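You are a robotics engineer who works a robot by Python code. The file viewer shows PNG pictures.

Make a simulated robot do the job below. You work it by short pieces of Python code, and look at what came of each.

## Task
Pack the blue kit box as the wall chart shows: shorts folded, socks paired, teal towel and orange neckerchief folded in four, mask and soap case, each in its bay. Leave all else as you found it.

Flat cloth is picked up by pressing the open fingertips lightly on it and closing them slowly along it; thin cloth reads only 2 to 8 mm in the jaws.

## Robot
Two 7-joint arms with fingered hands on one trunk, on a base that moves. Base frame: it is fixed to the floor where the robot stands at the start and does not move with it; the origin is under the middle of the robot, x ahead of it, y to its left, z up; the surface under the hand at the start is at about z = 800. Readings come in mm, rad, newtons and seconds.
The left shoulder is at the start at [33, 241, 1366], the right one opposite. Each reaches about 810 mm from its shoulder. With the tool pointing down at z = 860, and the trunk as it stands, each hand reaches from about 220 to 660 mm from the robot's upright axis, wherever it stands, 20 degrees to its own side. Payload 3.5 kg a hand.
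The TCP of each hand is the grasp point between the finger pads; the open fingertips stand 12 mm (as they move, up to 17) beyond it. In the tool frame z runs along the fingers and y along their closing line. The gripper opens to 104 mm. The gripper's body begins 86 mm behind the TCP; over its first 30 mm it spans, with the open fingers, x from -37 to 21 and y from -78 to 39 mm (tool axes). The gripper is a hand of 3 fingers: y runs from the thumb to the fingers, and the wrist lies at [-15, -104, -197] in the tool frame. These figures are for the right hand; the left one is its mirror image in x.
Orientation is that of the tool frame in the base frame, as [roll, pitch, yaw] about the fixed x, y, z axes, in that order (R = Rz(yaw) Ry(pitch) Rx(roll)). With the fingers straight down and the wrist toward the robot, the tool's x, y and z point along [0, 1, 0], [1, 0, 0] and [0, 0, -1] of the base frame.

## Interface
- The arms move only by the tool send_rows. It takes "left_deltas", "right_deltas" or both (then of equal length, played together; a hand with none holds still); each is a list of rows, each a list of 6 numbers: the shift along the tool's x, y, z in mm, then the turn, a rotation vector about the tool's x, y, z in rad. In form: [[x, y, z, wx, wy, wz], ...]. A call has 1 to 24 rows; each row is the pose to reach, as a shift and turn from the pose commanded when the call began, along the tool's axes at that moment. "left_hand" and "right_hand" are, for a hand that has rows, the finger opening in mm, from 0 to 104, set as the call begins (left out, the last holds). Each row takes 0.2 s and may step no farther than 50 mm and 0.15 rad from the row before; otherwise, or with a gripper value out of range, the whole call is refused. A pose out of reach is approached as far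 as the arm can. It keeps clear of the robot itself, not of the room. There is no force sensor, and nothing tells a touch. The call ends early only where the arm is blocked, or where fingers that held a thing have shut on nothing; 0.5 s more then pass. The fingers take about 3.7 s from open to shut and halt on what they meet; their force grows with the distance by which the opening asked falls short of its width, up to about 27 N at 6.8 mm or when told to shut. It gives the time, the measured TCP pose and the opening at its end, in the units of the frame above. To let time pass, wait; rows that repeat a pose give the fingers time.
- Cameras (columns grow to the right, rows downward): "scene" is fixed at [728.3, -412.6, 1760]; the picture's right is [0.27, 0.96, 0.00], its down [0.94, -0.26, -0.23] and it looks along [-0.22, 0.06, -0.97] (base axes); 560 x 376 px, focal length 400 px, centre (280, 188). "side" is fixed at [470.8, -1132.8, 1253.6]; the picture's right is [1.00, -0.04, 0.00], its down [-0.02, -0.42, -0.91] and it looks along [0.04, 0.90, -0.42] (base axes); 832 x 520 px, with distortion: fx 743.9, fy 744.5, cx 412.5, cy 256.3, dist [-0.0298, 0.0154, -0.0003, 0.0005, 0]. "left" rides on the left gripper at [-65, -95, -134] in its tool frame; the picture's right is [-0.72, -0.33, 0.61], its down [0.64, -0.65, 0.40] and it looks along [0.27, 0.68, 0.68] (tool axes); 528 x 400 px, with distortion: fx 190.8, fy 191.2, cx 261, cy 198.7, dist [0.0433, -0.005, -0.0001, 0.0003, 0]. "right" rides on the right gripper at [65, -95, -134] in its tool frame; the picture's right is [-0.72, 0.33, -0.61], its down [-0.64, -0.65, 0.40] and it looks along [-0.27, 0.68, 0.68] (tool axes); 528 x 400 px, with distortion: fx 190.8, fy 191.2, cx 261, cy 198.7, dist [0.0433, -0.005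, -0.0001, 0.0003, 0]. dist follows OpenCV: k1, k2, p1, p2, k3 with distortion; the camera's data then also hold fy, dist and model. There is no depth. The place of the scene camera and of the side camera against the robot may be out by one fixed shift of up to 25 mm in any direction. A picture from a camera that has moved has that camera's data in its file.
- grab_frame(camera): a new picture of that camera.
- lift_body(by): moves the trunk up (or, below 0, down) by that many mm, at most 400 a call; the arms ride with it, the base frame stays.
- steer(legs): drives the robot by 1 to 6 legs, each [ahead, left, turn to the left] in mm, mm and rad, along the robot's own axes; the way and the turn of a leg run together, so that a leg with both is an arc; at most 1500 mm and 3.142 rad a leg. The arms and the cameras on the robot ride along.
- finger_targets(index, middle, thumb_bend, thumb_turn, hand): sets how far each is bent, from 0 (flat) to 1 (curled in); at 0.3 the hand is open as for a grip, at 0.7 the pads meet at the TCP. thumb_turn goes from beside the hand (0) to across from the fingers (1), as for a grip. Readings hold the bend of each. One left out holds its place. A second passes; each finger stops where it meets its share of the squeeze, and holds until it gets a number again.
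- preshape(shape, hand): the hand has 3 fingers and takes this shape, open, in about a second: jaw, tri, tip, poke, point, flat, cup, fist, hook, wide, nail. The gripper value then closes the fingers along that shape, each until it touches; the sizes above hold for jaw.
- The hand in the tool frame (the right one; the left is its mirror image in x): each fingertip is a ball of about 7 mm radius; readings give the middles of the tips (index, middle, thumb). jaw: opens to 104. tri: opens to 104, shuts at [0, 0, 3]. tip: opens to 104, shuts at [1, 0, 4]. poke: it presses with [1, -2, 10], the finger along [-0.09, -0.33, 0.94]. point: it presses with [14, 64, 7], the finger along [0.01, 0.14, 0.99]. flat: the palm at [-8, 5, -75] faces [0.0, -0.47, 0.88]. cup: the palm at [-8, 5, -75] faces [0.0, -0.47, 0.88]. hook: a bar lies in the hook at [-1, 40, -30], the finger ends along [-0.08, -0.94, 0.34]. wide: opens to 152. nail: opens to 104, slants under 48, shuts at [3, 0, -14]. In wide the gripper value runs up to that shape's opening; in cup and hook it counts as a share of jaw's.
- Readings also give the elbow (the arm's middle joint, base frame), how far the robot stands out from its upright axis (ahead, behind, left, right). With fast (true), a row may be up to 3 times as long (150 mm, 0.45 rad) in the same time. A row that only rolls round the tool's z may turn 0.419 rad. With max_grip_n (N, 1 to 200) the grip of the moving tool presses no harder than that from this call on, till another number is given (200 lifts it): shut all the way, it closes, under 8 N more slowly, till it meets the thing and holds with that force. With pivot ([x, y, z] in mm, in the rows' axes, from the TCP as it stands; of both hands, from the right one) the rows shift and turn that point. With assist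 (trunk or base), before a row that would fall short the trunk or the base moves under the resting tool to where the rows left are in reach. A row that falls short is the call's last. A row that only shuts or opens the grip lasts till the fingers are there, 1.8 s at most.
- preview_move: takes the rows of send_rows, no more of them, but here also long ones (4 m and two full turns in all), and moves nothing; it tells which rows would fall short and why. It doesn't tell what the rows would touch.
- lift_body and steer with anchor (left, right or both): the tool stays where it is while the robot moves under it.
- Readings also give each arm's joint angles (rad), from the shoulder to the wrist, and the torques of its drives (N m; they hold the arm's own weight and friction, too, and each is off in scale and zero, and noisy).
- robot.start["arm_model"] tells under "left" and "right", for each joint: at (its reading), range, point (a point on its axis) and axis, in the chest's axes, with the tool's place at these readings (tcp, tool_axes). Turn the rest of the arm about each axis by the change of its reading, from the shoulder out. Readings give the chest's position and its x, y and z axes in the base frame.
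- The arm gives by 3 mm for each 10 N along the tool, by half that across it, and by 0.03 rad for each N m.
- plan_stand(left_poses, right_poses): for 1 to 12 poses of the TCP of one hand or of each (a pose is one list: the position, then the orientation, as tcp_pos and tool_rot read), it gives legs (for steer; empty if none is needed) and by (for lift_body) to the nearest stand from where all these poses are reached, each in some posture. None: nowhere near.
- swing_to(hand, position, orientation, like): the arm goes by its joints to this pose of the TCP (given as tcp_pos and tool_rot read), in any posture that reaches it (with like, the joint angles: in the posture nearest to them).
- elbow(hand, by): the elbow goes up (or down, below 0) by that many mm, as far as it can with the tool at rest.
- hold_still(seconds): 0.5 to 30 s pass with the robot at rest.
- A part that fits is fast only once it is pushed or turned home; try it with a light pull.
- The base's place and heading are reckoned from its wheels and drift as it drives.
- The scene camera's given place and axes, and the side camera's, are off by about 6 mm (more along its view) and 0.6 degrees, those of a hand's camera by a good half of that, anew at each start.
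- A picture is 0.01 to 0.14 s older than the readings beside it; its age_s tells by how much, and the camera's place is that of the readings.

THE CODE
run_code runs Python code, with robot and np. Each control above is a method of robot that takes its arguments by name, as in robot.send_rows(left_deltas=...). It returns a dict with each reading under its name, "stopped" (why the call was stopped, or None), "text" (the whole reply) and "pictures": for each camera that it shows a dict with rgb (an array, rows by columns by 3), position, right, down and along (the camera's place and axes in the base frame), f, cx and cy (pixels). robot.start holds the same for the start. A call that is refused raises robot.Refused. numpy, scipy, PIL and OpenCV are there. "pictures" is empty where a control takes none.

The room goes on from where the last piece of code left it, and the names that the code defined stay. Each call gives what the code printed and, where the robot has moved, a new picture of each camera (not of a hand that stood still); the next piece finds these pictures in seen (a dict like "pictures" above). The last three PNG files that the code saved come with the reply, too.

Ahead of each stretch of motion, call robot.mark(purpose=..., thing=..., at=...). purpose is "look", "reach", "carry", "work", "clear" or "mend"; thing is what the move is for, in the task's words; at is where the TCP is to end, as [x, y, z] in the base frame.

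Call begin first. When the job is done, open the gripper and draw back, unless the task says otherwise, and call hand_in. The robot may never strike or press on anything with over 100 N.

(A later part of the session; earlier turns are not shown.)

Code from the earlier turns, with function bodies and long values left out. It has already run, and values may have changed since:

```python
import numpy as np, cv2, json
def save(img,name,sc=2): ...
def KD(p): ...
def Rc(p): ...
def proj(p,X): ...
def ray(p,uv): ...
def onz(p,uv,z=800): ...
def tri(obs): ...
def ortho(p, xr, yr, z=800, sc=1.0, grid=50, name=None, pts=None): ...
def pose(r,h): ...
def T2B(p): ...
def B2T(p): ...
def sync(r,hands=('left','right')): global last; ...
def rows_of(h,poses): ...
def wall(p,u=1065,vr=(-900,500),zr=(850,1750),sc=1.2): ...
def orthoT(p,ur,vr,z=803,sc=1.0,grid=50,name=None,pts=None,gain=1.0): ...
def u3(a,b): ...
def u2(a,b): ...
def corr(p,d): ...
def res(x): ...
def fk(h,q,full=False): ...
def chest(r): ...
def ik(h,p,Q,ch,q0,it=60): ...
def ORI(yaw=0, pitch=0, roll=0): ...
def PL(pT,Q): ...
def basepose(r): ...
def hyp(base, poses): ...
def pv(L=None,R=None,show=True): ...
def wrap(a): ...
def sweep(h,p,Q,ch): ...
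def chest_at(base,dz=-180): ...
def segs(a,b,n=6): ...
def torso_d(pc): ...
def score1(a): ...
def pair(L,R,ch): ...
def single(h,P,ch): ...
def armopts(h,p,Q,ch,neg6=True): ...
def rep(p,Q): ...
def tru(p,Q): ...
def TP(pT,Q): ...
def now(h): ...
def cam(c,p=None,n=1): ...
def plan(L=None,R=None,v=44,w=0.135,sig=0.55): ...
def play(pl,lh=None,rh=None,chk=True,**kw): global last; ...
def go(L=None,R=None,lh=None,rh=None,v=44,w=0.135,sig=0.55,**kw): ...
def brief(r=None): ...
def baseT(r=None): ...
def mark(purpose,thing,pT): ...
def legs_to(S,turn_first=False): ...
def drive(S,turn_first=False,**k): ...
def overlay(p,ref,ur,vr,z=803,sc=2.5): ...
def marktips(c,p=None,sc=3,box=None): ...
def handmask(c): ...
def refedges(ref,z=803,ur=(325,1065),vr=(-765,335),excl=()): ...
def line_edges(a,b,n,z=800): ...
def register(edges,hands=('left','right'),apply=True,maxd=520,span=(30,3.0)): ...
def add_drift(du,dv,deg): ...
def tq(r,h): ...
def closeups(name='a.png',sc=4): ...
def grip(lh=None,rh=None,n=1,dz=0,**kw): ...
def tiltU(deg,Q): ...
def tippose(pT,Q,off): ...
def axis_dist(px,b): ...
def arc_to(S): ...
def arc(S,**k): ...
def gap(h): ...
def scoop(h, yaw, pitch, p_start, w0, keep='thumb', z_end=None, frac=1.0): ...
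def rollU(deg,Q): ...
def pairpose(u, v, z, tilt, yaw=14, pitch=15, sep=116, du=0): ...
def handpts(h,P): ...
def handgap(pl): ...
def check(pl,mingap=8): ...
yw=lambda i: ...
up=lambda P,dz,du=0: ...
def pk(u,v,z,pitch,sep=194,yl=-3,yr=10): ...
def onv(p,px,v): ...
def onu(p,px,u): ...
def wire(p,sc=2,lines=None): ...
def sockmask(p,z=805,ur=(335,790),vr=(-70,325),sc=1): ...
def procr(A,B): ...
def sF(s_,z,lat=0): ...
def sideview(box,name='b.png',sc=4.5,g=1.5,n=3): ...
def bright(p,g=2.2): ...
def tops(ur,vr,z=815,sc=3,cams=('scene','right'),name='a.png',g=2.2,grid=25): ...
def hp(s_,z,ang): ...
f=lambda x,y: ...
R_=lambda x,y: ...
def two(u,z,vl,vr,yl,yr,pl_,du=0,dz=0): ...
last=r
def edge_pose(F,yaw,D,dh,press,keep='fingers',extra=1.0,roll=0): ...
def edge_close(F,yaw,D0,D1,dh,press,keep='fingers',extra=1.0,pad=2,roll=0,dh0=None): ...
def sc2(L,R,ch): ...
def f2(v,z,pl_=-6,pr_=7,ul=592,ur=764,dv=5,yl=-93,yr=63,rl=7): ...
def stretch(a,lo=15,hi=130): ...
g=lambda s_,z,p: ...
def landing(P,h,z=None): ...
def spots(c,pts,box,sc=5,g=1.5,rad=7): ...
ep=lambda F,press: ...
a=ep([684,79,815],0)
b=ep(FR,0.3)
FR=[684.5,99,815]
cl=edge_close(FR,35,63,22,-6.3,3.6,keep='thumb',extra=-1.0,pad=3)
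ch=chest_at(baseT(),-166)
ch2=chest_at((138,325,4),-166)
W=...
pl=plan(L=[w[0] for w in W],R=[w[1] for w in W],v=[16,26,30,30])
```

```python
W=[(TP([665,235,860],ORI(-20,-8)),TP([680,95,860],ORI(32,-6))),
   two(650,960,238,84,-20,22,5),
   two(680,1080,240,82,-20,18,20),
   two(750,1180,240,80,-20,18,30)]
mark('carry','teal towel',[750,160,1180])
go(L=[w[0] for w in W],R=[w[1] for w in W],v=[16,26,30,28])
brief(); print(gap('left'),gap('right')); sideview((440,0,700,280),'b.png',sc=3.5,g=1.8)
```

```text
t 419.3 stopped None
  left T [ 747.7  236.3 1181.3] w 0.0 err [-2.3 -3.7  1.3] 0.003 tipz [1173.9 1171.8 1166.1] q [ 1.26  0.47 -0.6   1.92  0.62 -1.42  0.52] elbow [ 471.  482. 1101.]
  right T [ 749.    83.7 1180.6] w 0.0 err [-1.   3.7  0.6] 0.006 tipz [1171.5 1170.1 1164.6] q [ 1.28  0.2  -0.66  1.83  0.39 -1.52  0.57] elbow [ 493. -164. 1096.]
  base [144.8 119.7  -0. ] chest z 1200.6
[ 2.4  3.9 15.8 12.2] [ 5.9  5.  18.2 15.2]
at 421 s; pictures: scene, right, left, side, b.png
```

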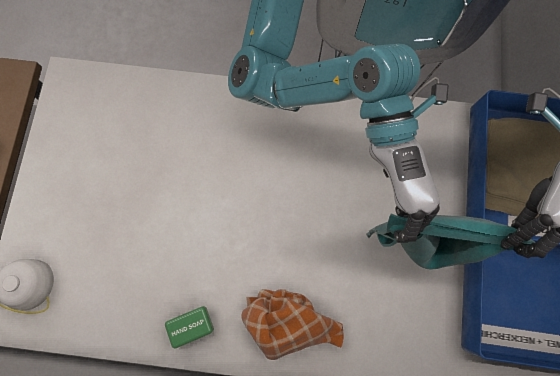

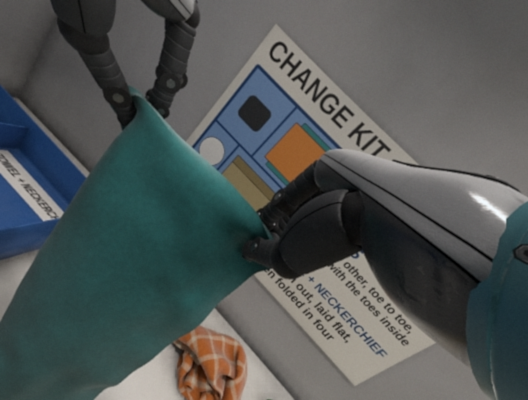

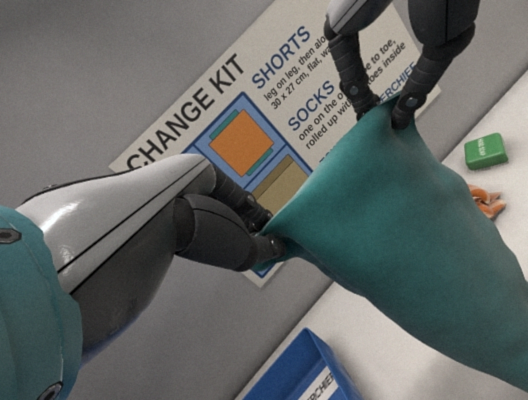

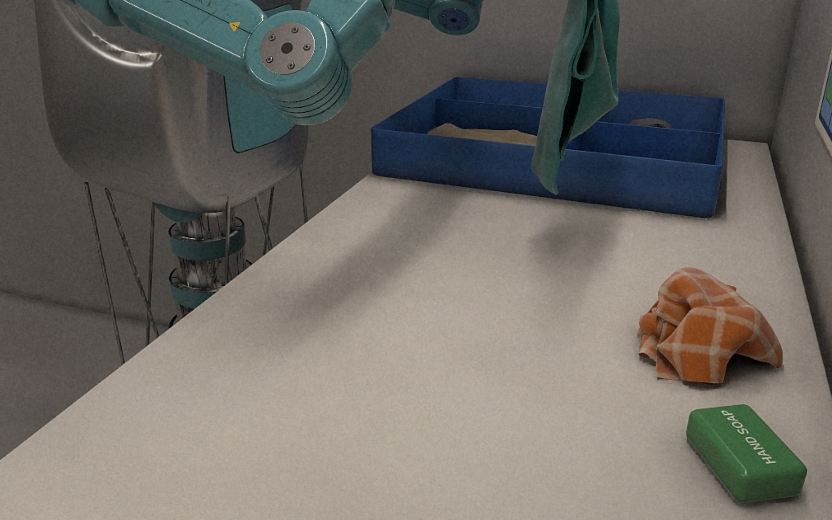

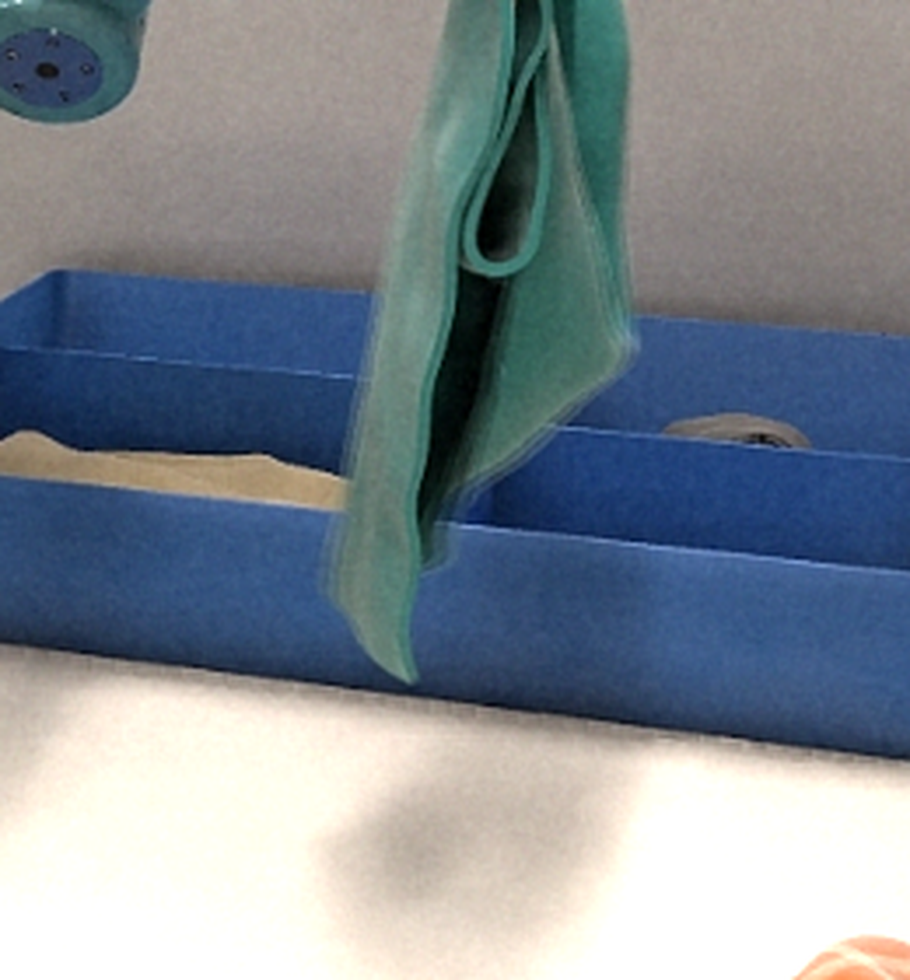

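```python
S=cam('scene',n=4)['rgb'][185:290,350:560]; save(np.clip(S*1.9,0,255).astype(np.uint8),'a.png',7)
L=cam('left',n=3)['rgb'][40:170,320:460]; save(np.clip(L*2.2,0,255).astype(np.uint8),'b.png',7)
R=cam('right',n=3)['rgb'][170:310,200:340]; save(np.clip(R*2.2,0,255).astype(np.uint8),'c.png',7)
print(last['right_fingertips'],last['right_bend'])
```

```text
[[7.5, 4.9, 5.3], [-11.3, 1.9, 5.1], [-0.1, -13.3, 2.8]] [0.68, 0.71, 0.65, 1.0]
at 423 s; pictures: a.png, b.png, c.png
```

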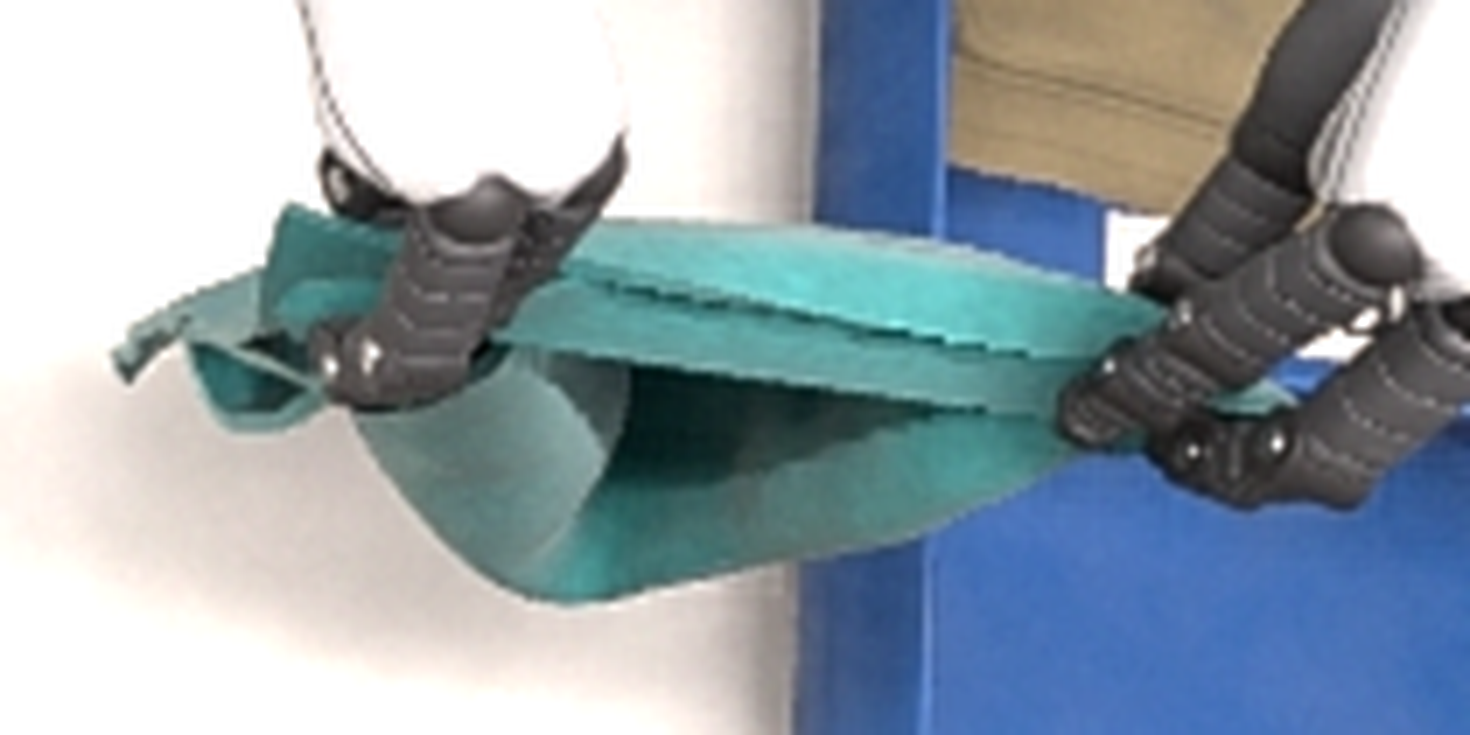

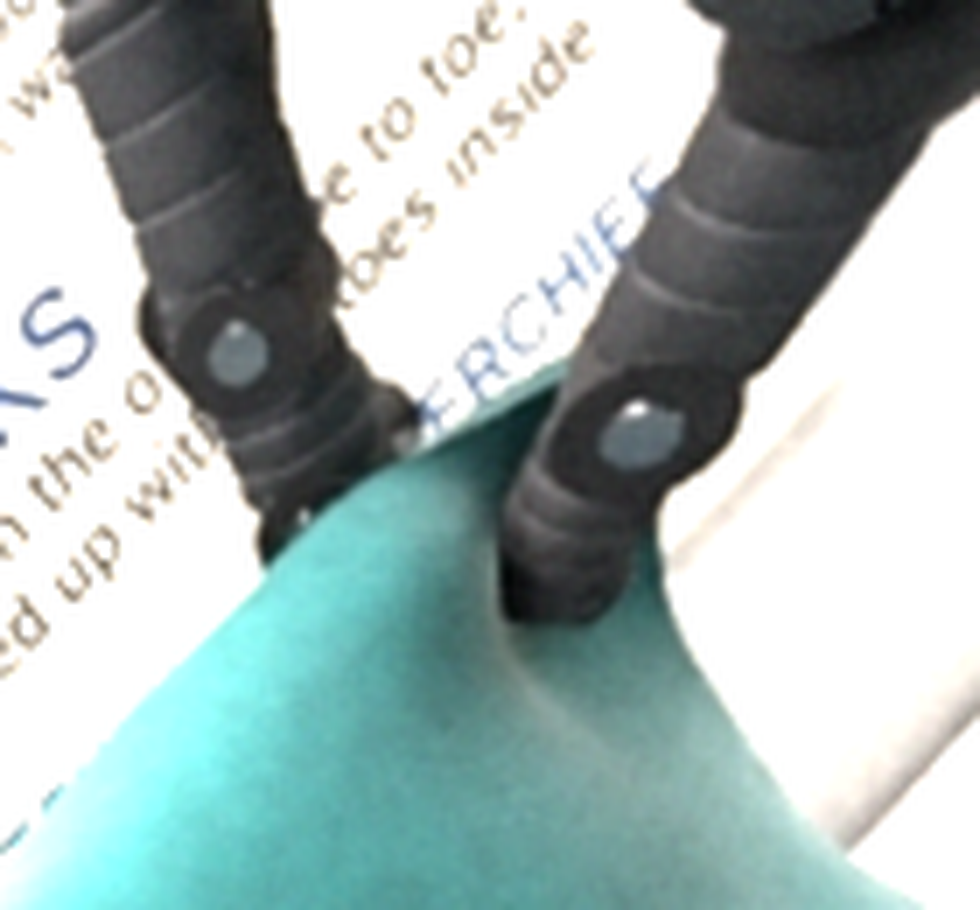

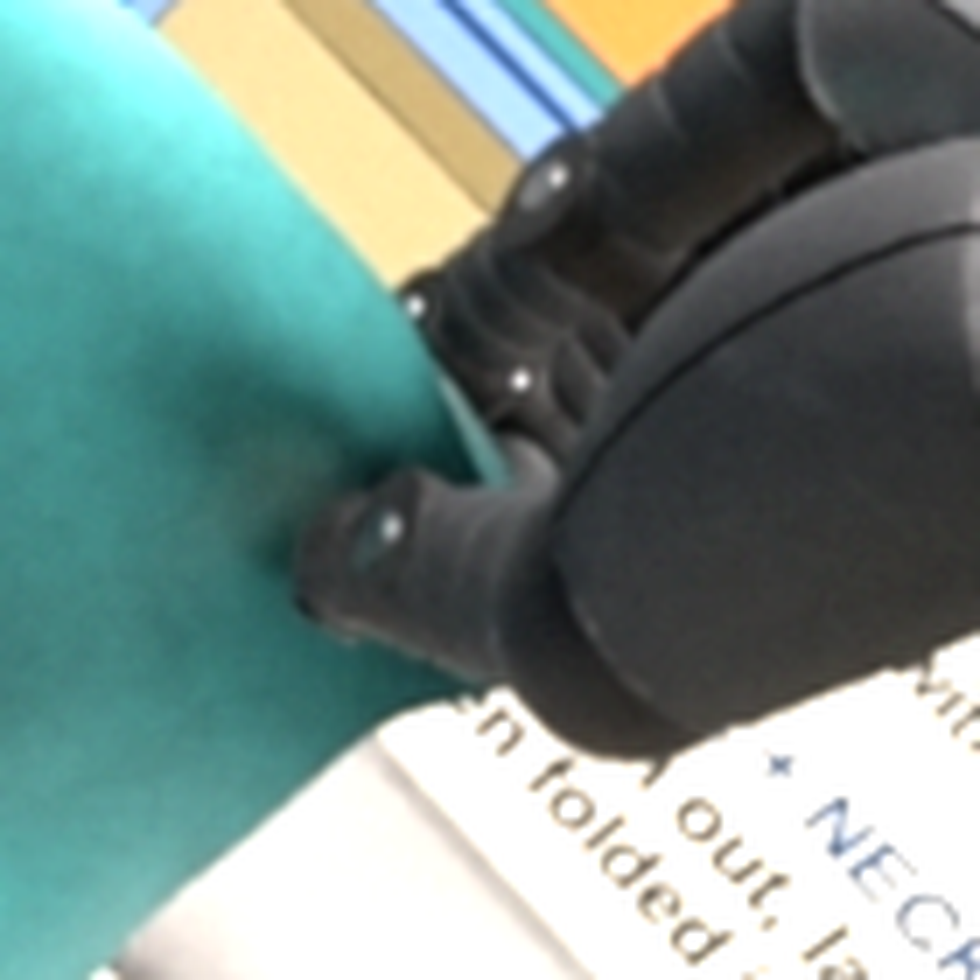

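```python
ps=cam('side',n=3); pc=cam('scene',n=3)
X,e=tri([(ps,[[557,194]]),(pc,[[350+120/7,185+375/7]])]); print('C',B2T(X).round(),e)
X,e=tri([(ps,[[620,98]]),(pc,[[350+565/7,185+600/7]])]); print('E2',B2T(X).round(),e)
ch=chest_at(baseT(),-166)
for u in (480,520,560,600):
    for yl,yr,p in [(-20,20,0),(-30,20,0),(-40,25,0),(-30,20,-10),(-30,20,10)]:
        s=pair(*two(u,822,225,73,yl,yr,p),ch); print(u,(yl,yr,p),sc2(*two(u,822,225,73,yl,yr,p),ch),end=' | ')
    print()
a=armopts('left',*two(540,822,225,73,-30,20,0)[0],ch); print(a.keys())
```

```text
C [729.  87. 901.] [1.2, 1.2]
E2 [ 789.  182. 1013.] [0.4, 0.4]
480 (-20, 20, 0) (15, 19, 15, 45) | 480 (-30, 20, 0) (15, 21, 15, 65) | 480 (-40, 25, 0) (17, 25, 17, 61) | 480 (-30, 20, -10) (34, 34, 39, 44) | 480 (-30, 20, 10) (-3, 16, -3, 79) | 
520 (-20, 20, 0) (40, 40, 51, 45) | 520 (-30, 20, 0) (43, 43, 51, 65) | 520 (-40, 25, 0) (49, 49, 56, 61) | 520 (-30, 20, -10) (44, 59, 76, 44) | 520 (-30, 20, 10) (31, 36, 31, 79) | 
560 (-20, 20, 0) (45, 65, 85, 45) | 560 (-30, 20, 0) (65, 68, 85, 65) | 560 (-40, 25, 0) (61, 75, 85, 61) | 560 (-30, 20, -10) (44, 87, 106, 44) | 560 (-30, 20, 10) (58, 58, 66, 79) | 
600 (-20, 20, 0) (45, 92, 112, 45) | 600 (-30, 20, 0) (65, 96, 112, 65) | 600 (-40, 25, 0) (61, 104, 112, 61) | 600 (-30, 20, -10) (44, 117, 123, 44) | 600 (-30, 20, 10) (79, 84, 97, 79) | 
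dict_keys(['q', 'mg', 'pts', 'rad', 'td', 'tb', 'D', 'el'])
at 423 s; pictures: none, as the robot has not moved
```

```python
W=[two(810,1095,232,82,-22,18,25),two(745,1050,230,80,-24,18,22),two(530,824,225,75,-28,20,0)]
q0=np.array(last['left_joint angles'])
for L,R in W+[two(640,940,228,78,-26,19,10)]:
    a=armopts('left',*L,ch); k=np.argsort(np.abs(a['q']-q0).sum(1))[:1]
    print(B2T(L[0]).round(),'nearest',B2T(a['el'][k]).round(),a['q'][k].round(2),'range z',a['el'][:,2].min().round(),a['el'][:,2].max().round())
a=armopts('left',*W[-1][0],ch)
for i in range(0,len(a['q']),max(1,len(a['q'])//10)): print(B2T(a['el'][i]).round(),a['q'][i].round(2),round(score1(a)[i]))
```

```text
[ 806.  235. 1095.] nearest [[ 468.  475. 1085.]] [[ 1.21  0.47 -0.71  1.65  0.65 -1.17  0.41]] range z 1023.0 1304.0
[ 741.  233. 1050.] nearest [[ 434.  482. 1033.]] [[ 0.97  0.48 -0.6   1.92  0.58 -1.3   0.41]] range z 975.0 1280.0
[526. 227. 824.] nearest [[281. 505. 943.]] [[ 0.31  0.58 -0.73  2.28  0.28 -1.37  0.48]] range z 896.0 1148.0
[636. 230. 940.] nearest [[373. 504. 987.]] [[ 0.69  0.57 -0.67  2.18  0.51 -1.4   0.5 ]] range z 918.0 1234.0
[184. 255. 915.] [-0.07 -0.34 -0.09  2.28 -0.02 -1.52 -0.57] -34
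[187. 297. 903.] [-0.05 -0.18 -0.16  2.28  0.04 -1.52 -0.41] 10
[195. 340. 897.] [-0.02 -0.03 -0.25  2.28  0.09 -1.51 -0.24] 47
[208. 381. 897.] [ 0.02  0.11 -0.33  2.28  0.14 -1.49 -0.08] 47
[224. 421. 903.] [ 0.08  0.25 -0.43  2.28  0.19 -1.46  0.08] 47
[245. 458. 915.] [ 0.16  0.39 -0.53  2.28  0.23 -1.43  0.24] 47
[268. 490. 932.] [ 0.25  0.52 -0.66  2.28  0.27 -1.39  0.4 ] 47
[294. 518. 955.] [ 0.37  0.63 -0.81  2.28  0.29 -1.34  0.56] 47
[321. 539. 982.] [ 0.53  0.72 -0.99  2.28  0.32 -1.29  0.72] 47
[ 349.  553. 1012.] [ 0.72  0.79 -1.21  2.28  0.33 -1.24  0.88] 47
[ 377.  560. 1045.] [ 0.93  0.83 -1.45  2.28  0.33 -1.19  1.05] 47
[ 404.  560. 1079.] [ 1.16  0.83 -1.7   2.28  0.33 -1.14  1.22] 47
[ 429.  553. 1114.] [ 1.37  0.79 -1.94  2.28  0.31 -1.08  1.39] 47
[ 451.  538. 1148.] [ 1.56  0.72 -2.16  2.28  0.29 -1.04  1.57] 47
at 423 s; pictures: none, as the robot has not moved
```

```python
mark('mend','teal towel',[560,150,824])
r=robot.lift_body(by=80); sync(r); brief()
W=[two(835,1095,232,82,-22,18,22),two(770,1050,230,80,-24,18,20),two(555,824,225,75,-28,20,0)]
pl=plan(L=[w[0] for w in W],R=[w[1] for w in W],v=[30,24,26])
print(handgap(pl).round(),check(pl))
ch=chest_at(baseT(),-86); q0=np.array(last['left_joint angles'])
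for L,R in W+[two(660,940,228,78,-26,19,10)]:
    a=armopts('left',*L,ch); k=np.argsort(np.abs(a['q']-q0).sum(1))[:1]
    print(B2T(L[0]).round(),'nearest',B2T(a['el'][k]).round(),a['q'][k].round(2),'range z',a['el'][:,2].min().round(),sc2(L,R,ch))
```

```text
t 424.8 stopped None
  left T [ 748.7  235.9 1260.7] w 0.0 err [0. 0. 0.] 0.0 tipz [1252.7 1251.2 1245.5] q [ 1.17  0.38 -0.52  1.83  0.57 -1.42  0.41] elbow [ 457.  458. 1170.]
  right T [ 749.4   83.2 1259.7] w 0.0 err [0. 0. 0.] 0.0 tipz [1250.6 1249.2 1243.6] q [ 1.16  0.09 -0.53  1.75  0.29 -1.5   0.41] elbow [ 469. -132. 1161.]
  base [144.9 119.7  -0. ] chest z 1281.0
[88. 87. 86. 85. 84. 84. 83. 83. 84. 85. 85. 84. 83. 82. 81. 79. 78. 76. 73. 71. 68. 66. 66.] True
[ 831.  235. 1095.] nearest [[ 449.  431. 1130.]] [[ 1.04  0.3  -0.59  1.38  0.57 -1.03  0.18]] range z 1097.0 (72, 135, 112, 72)
[ 766.  233. 1050.] nearest [[ 407.  453. 1084.]] [[ 0.82  0.37 -0.57  1.66  0.51 -1.1   0.24]] range z 1046.0 (76, 145, 123, 76)
[551. 227. 824.] nearest [[245. 460. 999.]] [[ 0.17  0.4  -0.61  1.93  0.24 -1.12  0.23]] range z 977.0 (59, 118, 98, 59)
[656. 230. 940.] nearest [[ 327.  464. 1028.]] [[ 0.48  0.41 -0.57  1.91  0.4  -1.18  0.26]] range z 992.0 (69, 121, 127, 69)
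at 425 s; pictures: scene, right, left, side
```

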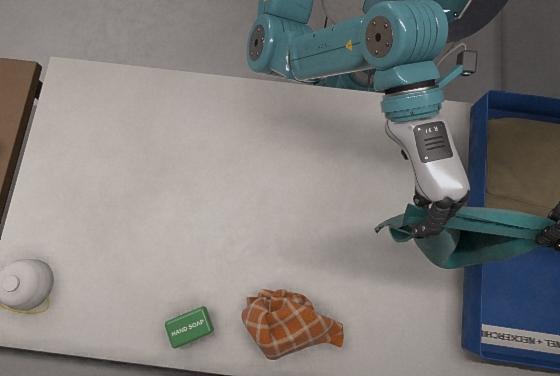

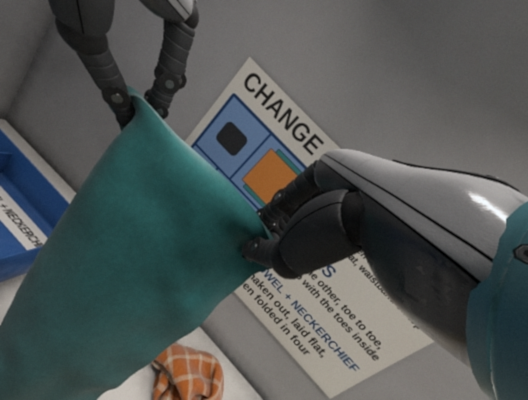

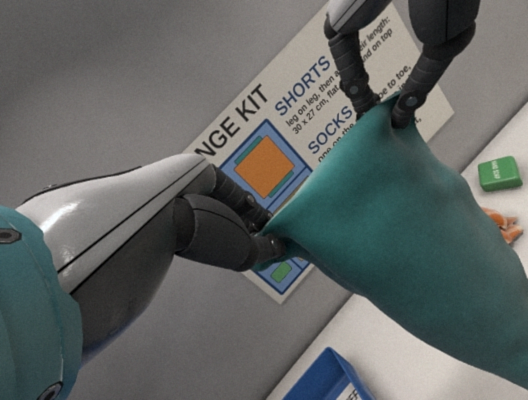

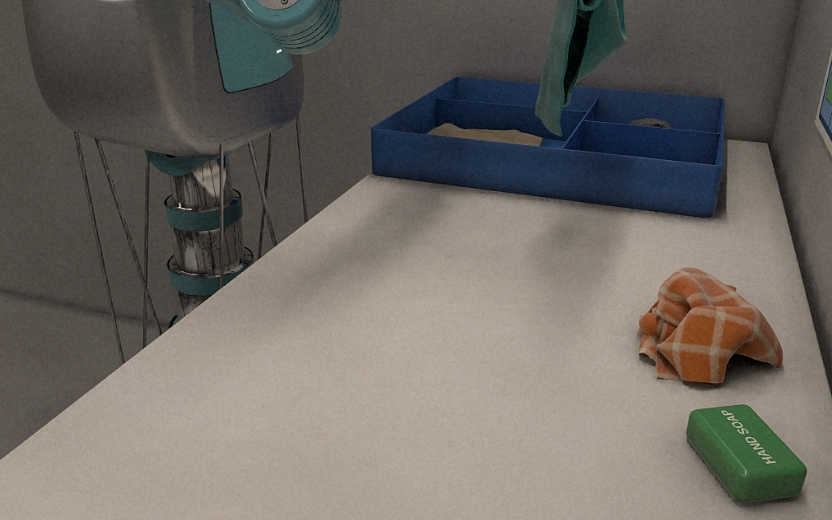

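```python
play(pl); brief(); print(gap('left'),gap('right'))
tops((480,860),(0,320),z=815,sc=2.3,cams=('scene','left','right'),name='a.png',g=1.7)
sideview((390,160,640,290),'b.png',sc=5,g=1.8)
```

```text
t 431.7 stopped None
  left T [555.9 225.8 827.8] w 0.0 err [0.9 0.8 3.8] 0.013 tipz [816.1 817.  816.1] q [ 0.31  0.51 -0.79  1.9   0.28 -1.07  0.42] elbow [ 274.  489. 1017.]
  right T [555.8  76.5 828. ] w 0.0 err [0.8 1.5 4. ] 0.014 tipz [816.4 815.8 817.9] q [ 0.4   0.35 -0.96  1.83  0.06 -1.2   0.7 ] elbow [ 299. -202. 1007.]
  base [144.9 119.7  -0. ] chest z 1280.3
[ 2.   3.3 15.3 10.9] [ 6.7  6.6 19.3 16.8]
at 432 s; pictures: scene, right, left, side, b.png
```

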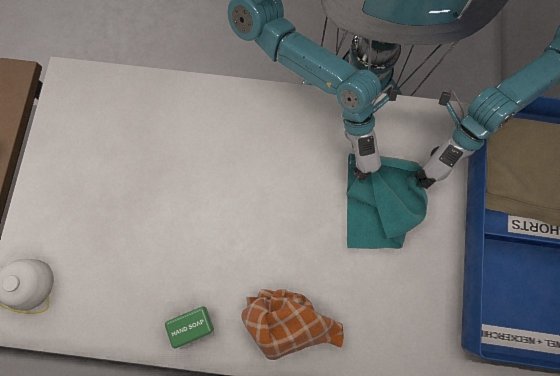

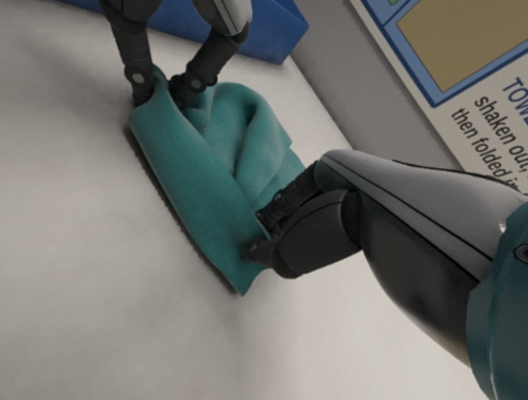

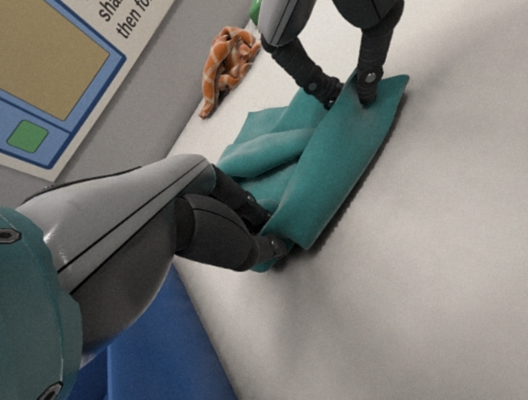

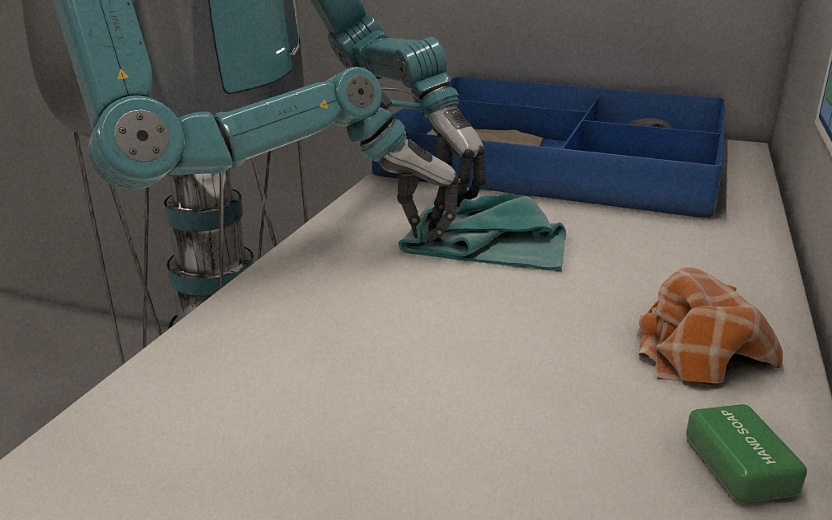

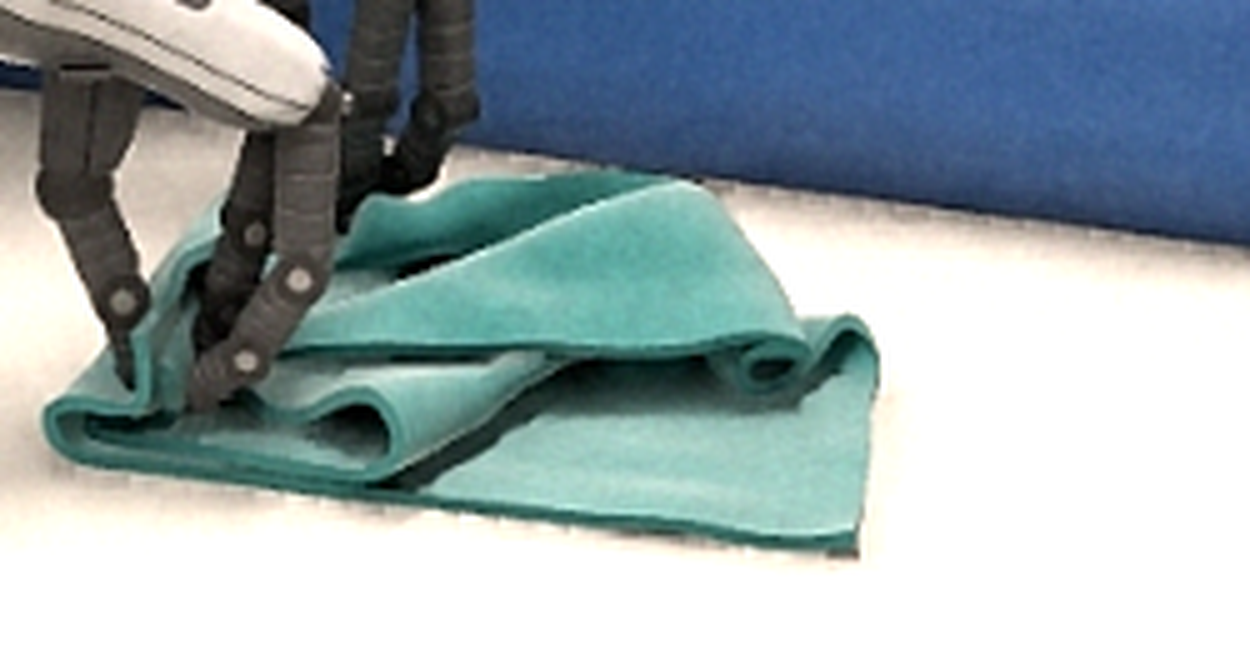

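```python
tops((490,800),(0,300),z=815,sc=3,cams=('scene',),name='a.png',g=1.7)
```

```text
at 432 s; pictures: a.png
```

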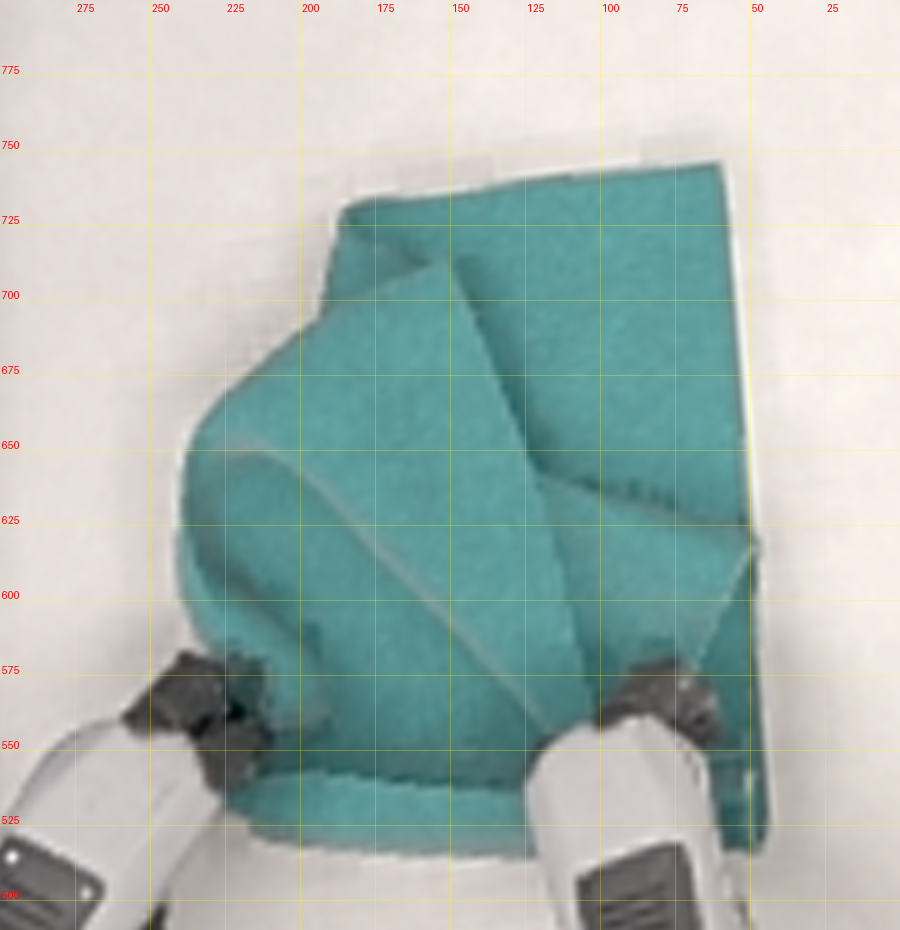

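```python
tr_=landing(pose(last,'right'),'right'); print(tr_.round(1))
F=tr_[2].copy(); F[2]=824.9
Ds=list(np.arange(26,96,5.6))+[96,96]
rows=[edge_pose(F,20,D,np.interp(D,[22,55],[-1.5,-5.7]),2.2,keep='thumb',extra=-0.5) for D in Ds]
print(handgap({'right':rows}).round(), B2T(rows[0][0]).round(1),B2T(rows[-1][0]).round(1))
mark('mend','teal towel',B2T(rows[-1][0]))
play({'right':rows},rh=82); brief()
tops((490,800),(0,300),z=815,sc=2.6,cams=('scene','right'),name='a.png',g=1.7)
sideview((390,180,590,285),'b.png',sc=6,g=1.8)
```

```text
[[557.3  85.4 823.4]
 [561.4  66.6 822.8]
 [541.6  72.  824.9]]
[62. 61. 60. 59. 59. 58. 58. 58. 57. 57. 57. 57. 57. 57. 57.] [550.8  78.5 824.6] [583.6  90.6 822.4]
t 435.2 stopped None
  left T [556.  230.  826.1] w 0.0 err [0.9 5.  2.1] 0.007 tipz [814.3 815.  814.5] q [ 0.31  0.52 -0.79  1.9   0.28 -1.08  0.41] elbow [ 274.  491. 1018.]
  right T [587.7  85.3 824. ] w 83.2 err [ 0.9 -3.2  1.6] 0.008 tipz [809.9 809.4 817.6] q [ 0.51  0.26 -0.94  1.66  0.17 -1.23  0.63] elbow [ 330. -176. 1015.]
  base [144.8 119.7  -0. ] chest z 1280.2
at 435 s; pictures: scene, right, left, side, a.png, b.png
```

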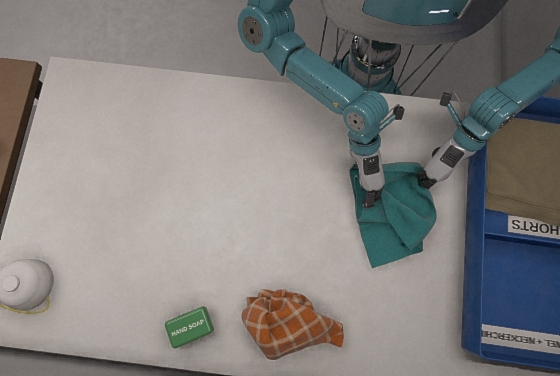

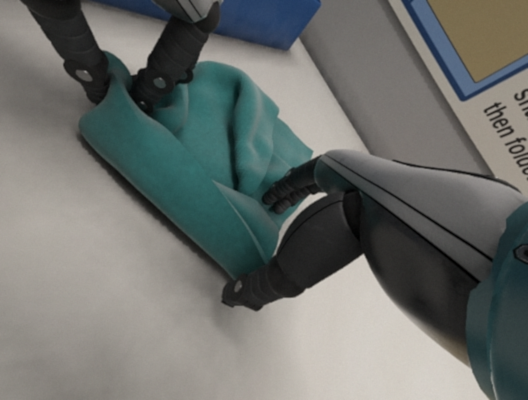

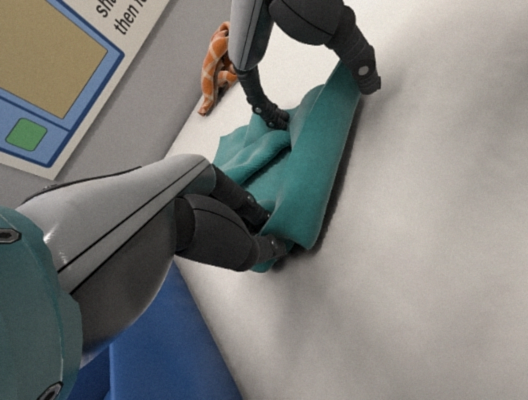

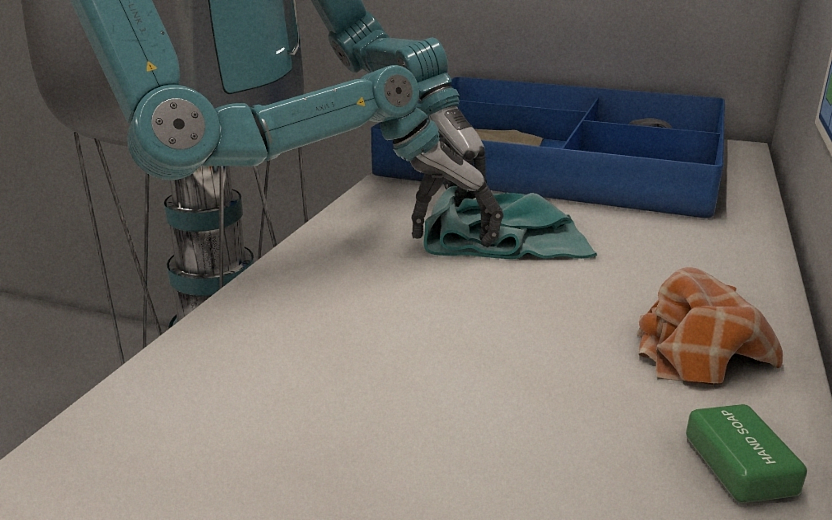

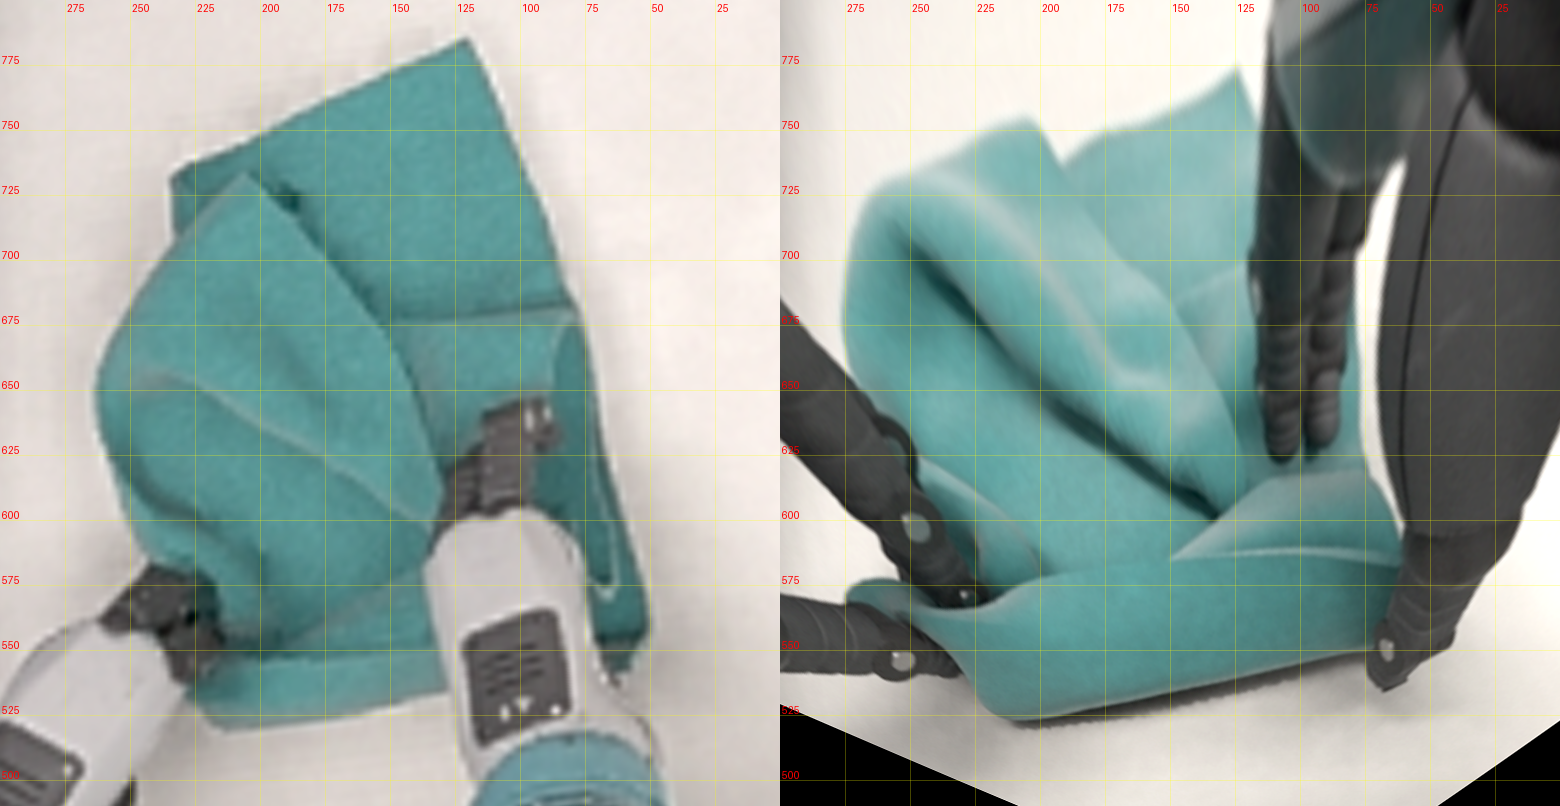

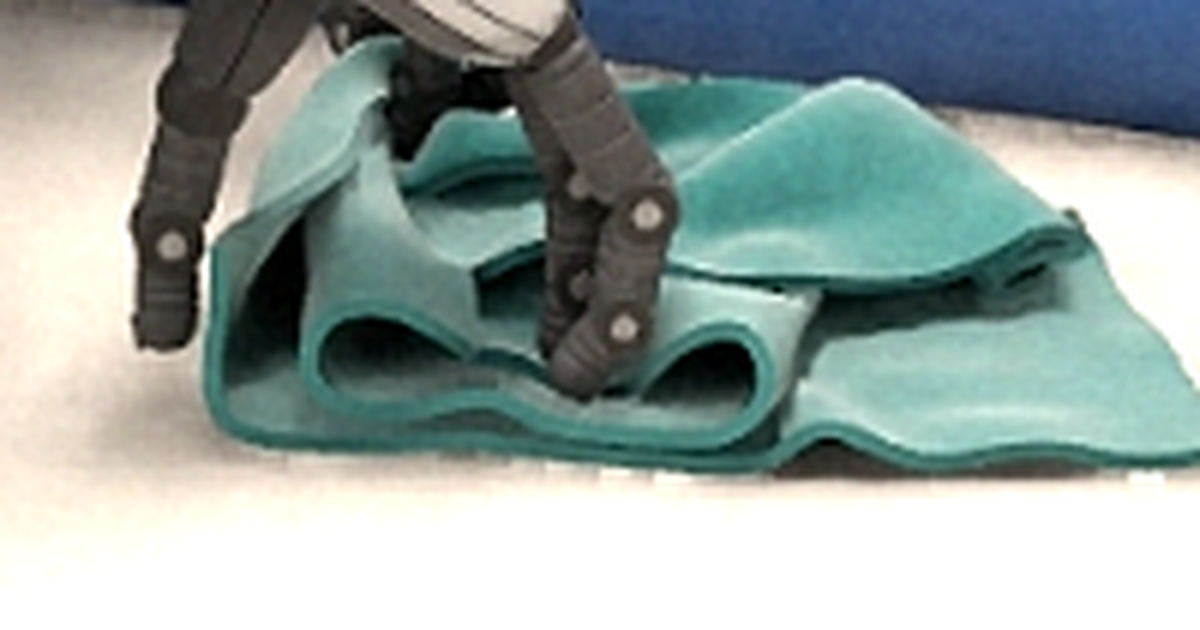

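```python
fp=lambda F,D,dh: edge_pose(F,14,D,dh,0,keep='fingers',extra=0)
Rw=[fp([626,99,840],92,6),fp([592,90,838],62,6),fp([560,83,829],60,6),fp([512,72,823],60,5)]
Lw=[TP([552,226,838],ORI(-28,3)),TP([540,226,845],ORI(-28,6)),TP([520,226,845],ORI(-28,8)),TP([490,226,840],ORI(-28,8))]
ch=chest_at(baseT(),-86); print([sc2(l,r,ch) for l,r in zip(Lw,Rw)])
pl=plan(L=Lw,R=Rw,v=[12,7,11,12],sig=0.45); print(len(pl['left']),handgap(pl).round(),check(pl))
mark('mend','teal towel',B2T(Rw[-1][0]))
play(pl,rh=46); brief(); print(gap('left'))
tops((430,780),(0,300),z=812,sc=2.4,cams=('scene','right'),name='a.png',g=1.7)
sideview((350,180,570,285),'b.png',sc=6,g=1.8)
```

```text
[(47, 104, 100, 47), (54, 91, 79, 54), (52, 79, 52, 61), (16, 57, 16, 70)]
13 [58. 58. 58. 61. 63. 66. 68. 71. 73. 75. 77. 79. 80.] True
t 438.2 stopped None
  left T [490.4 231.1 841.1] w 0.0 err [0.4 5.1 1.1] 0.008 tipz [830.2 830.6 828.4] q [ 0.03  0.61 -0.75  2.16  0.04 -0.97  0.52] elbow [ 201.  518. 1020.]
  right T [483.4  63.1 825.8] w 44.2 err [ 0.7 -1.6  1.5] 0.007 tipz [818.  817.2 813.5] q [ 0.17  0.43 -1.02  2.06 -0.26 -1.25  0.91] elbow [ 234. -225.  998.]
  base [144.8 119.7  -0. ] chest z 1280.5
[ 2.   4.  15.3 12.2]
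at 438 s; pictures: scene, right, left, side, a.png, b.png
```

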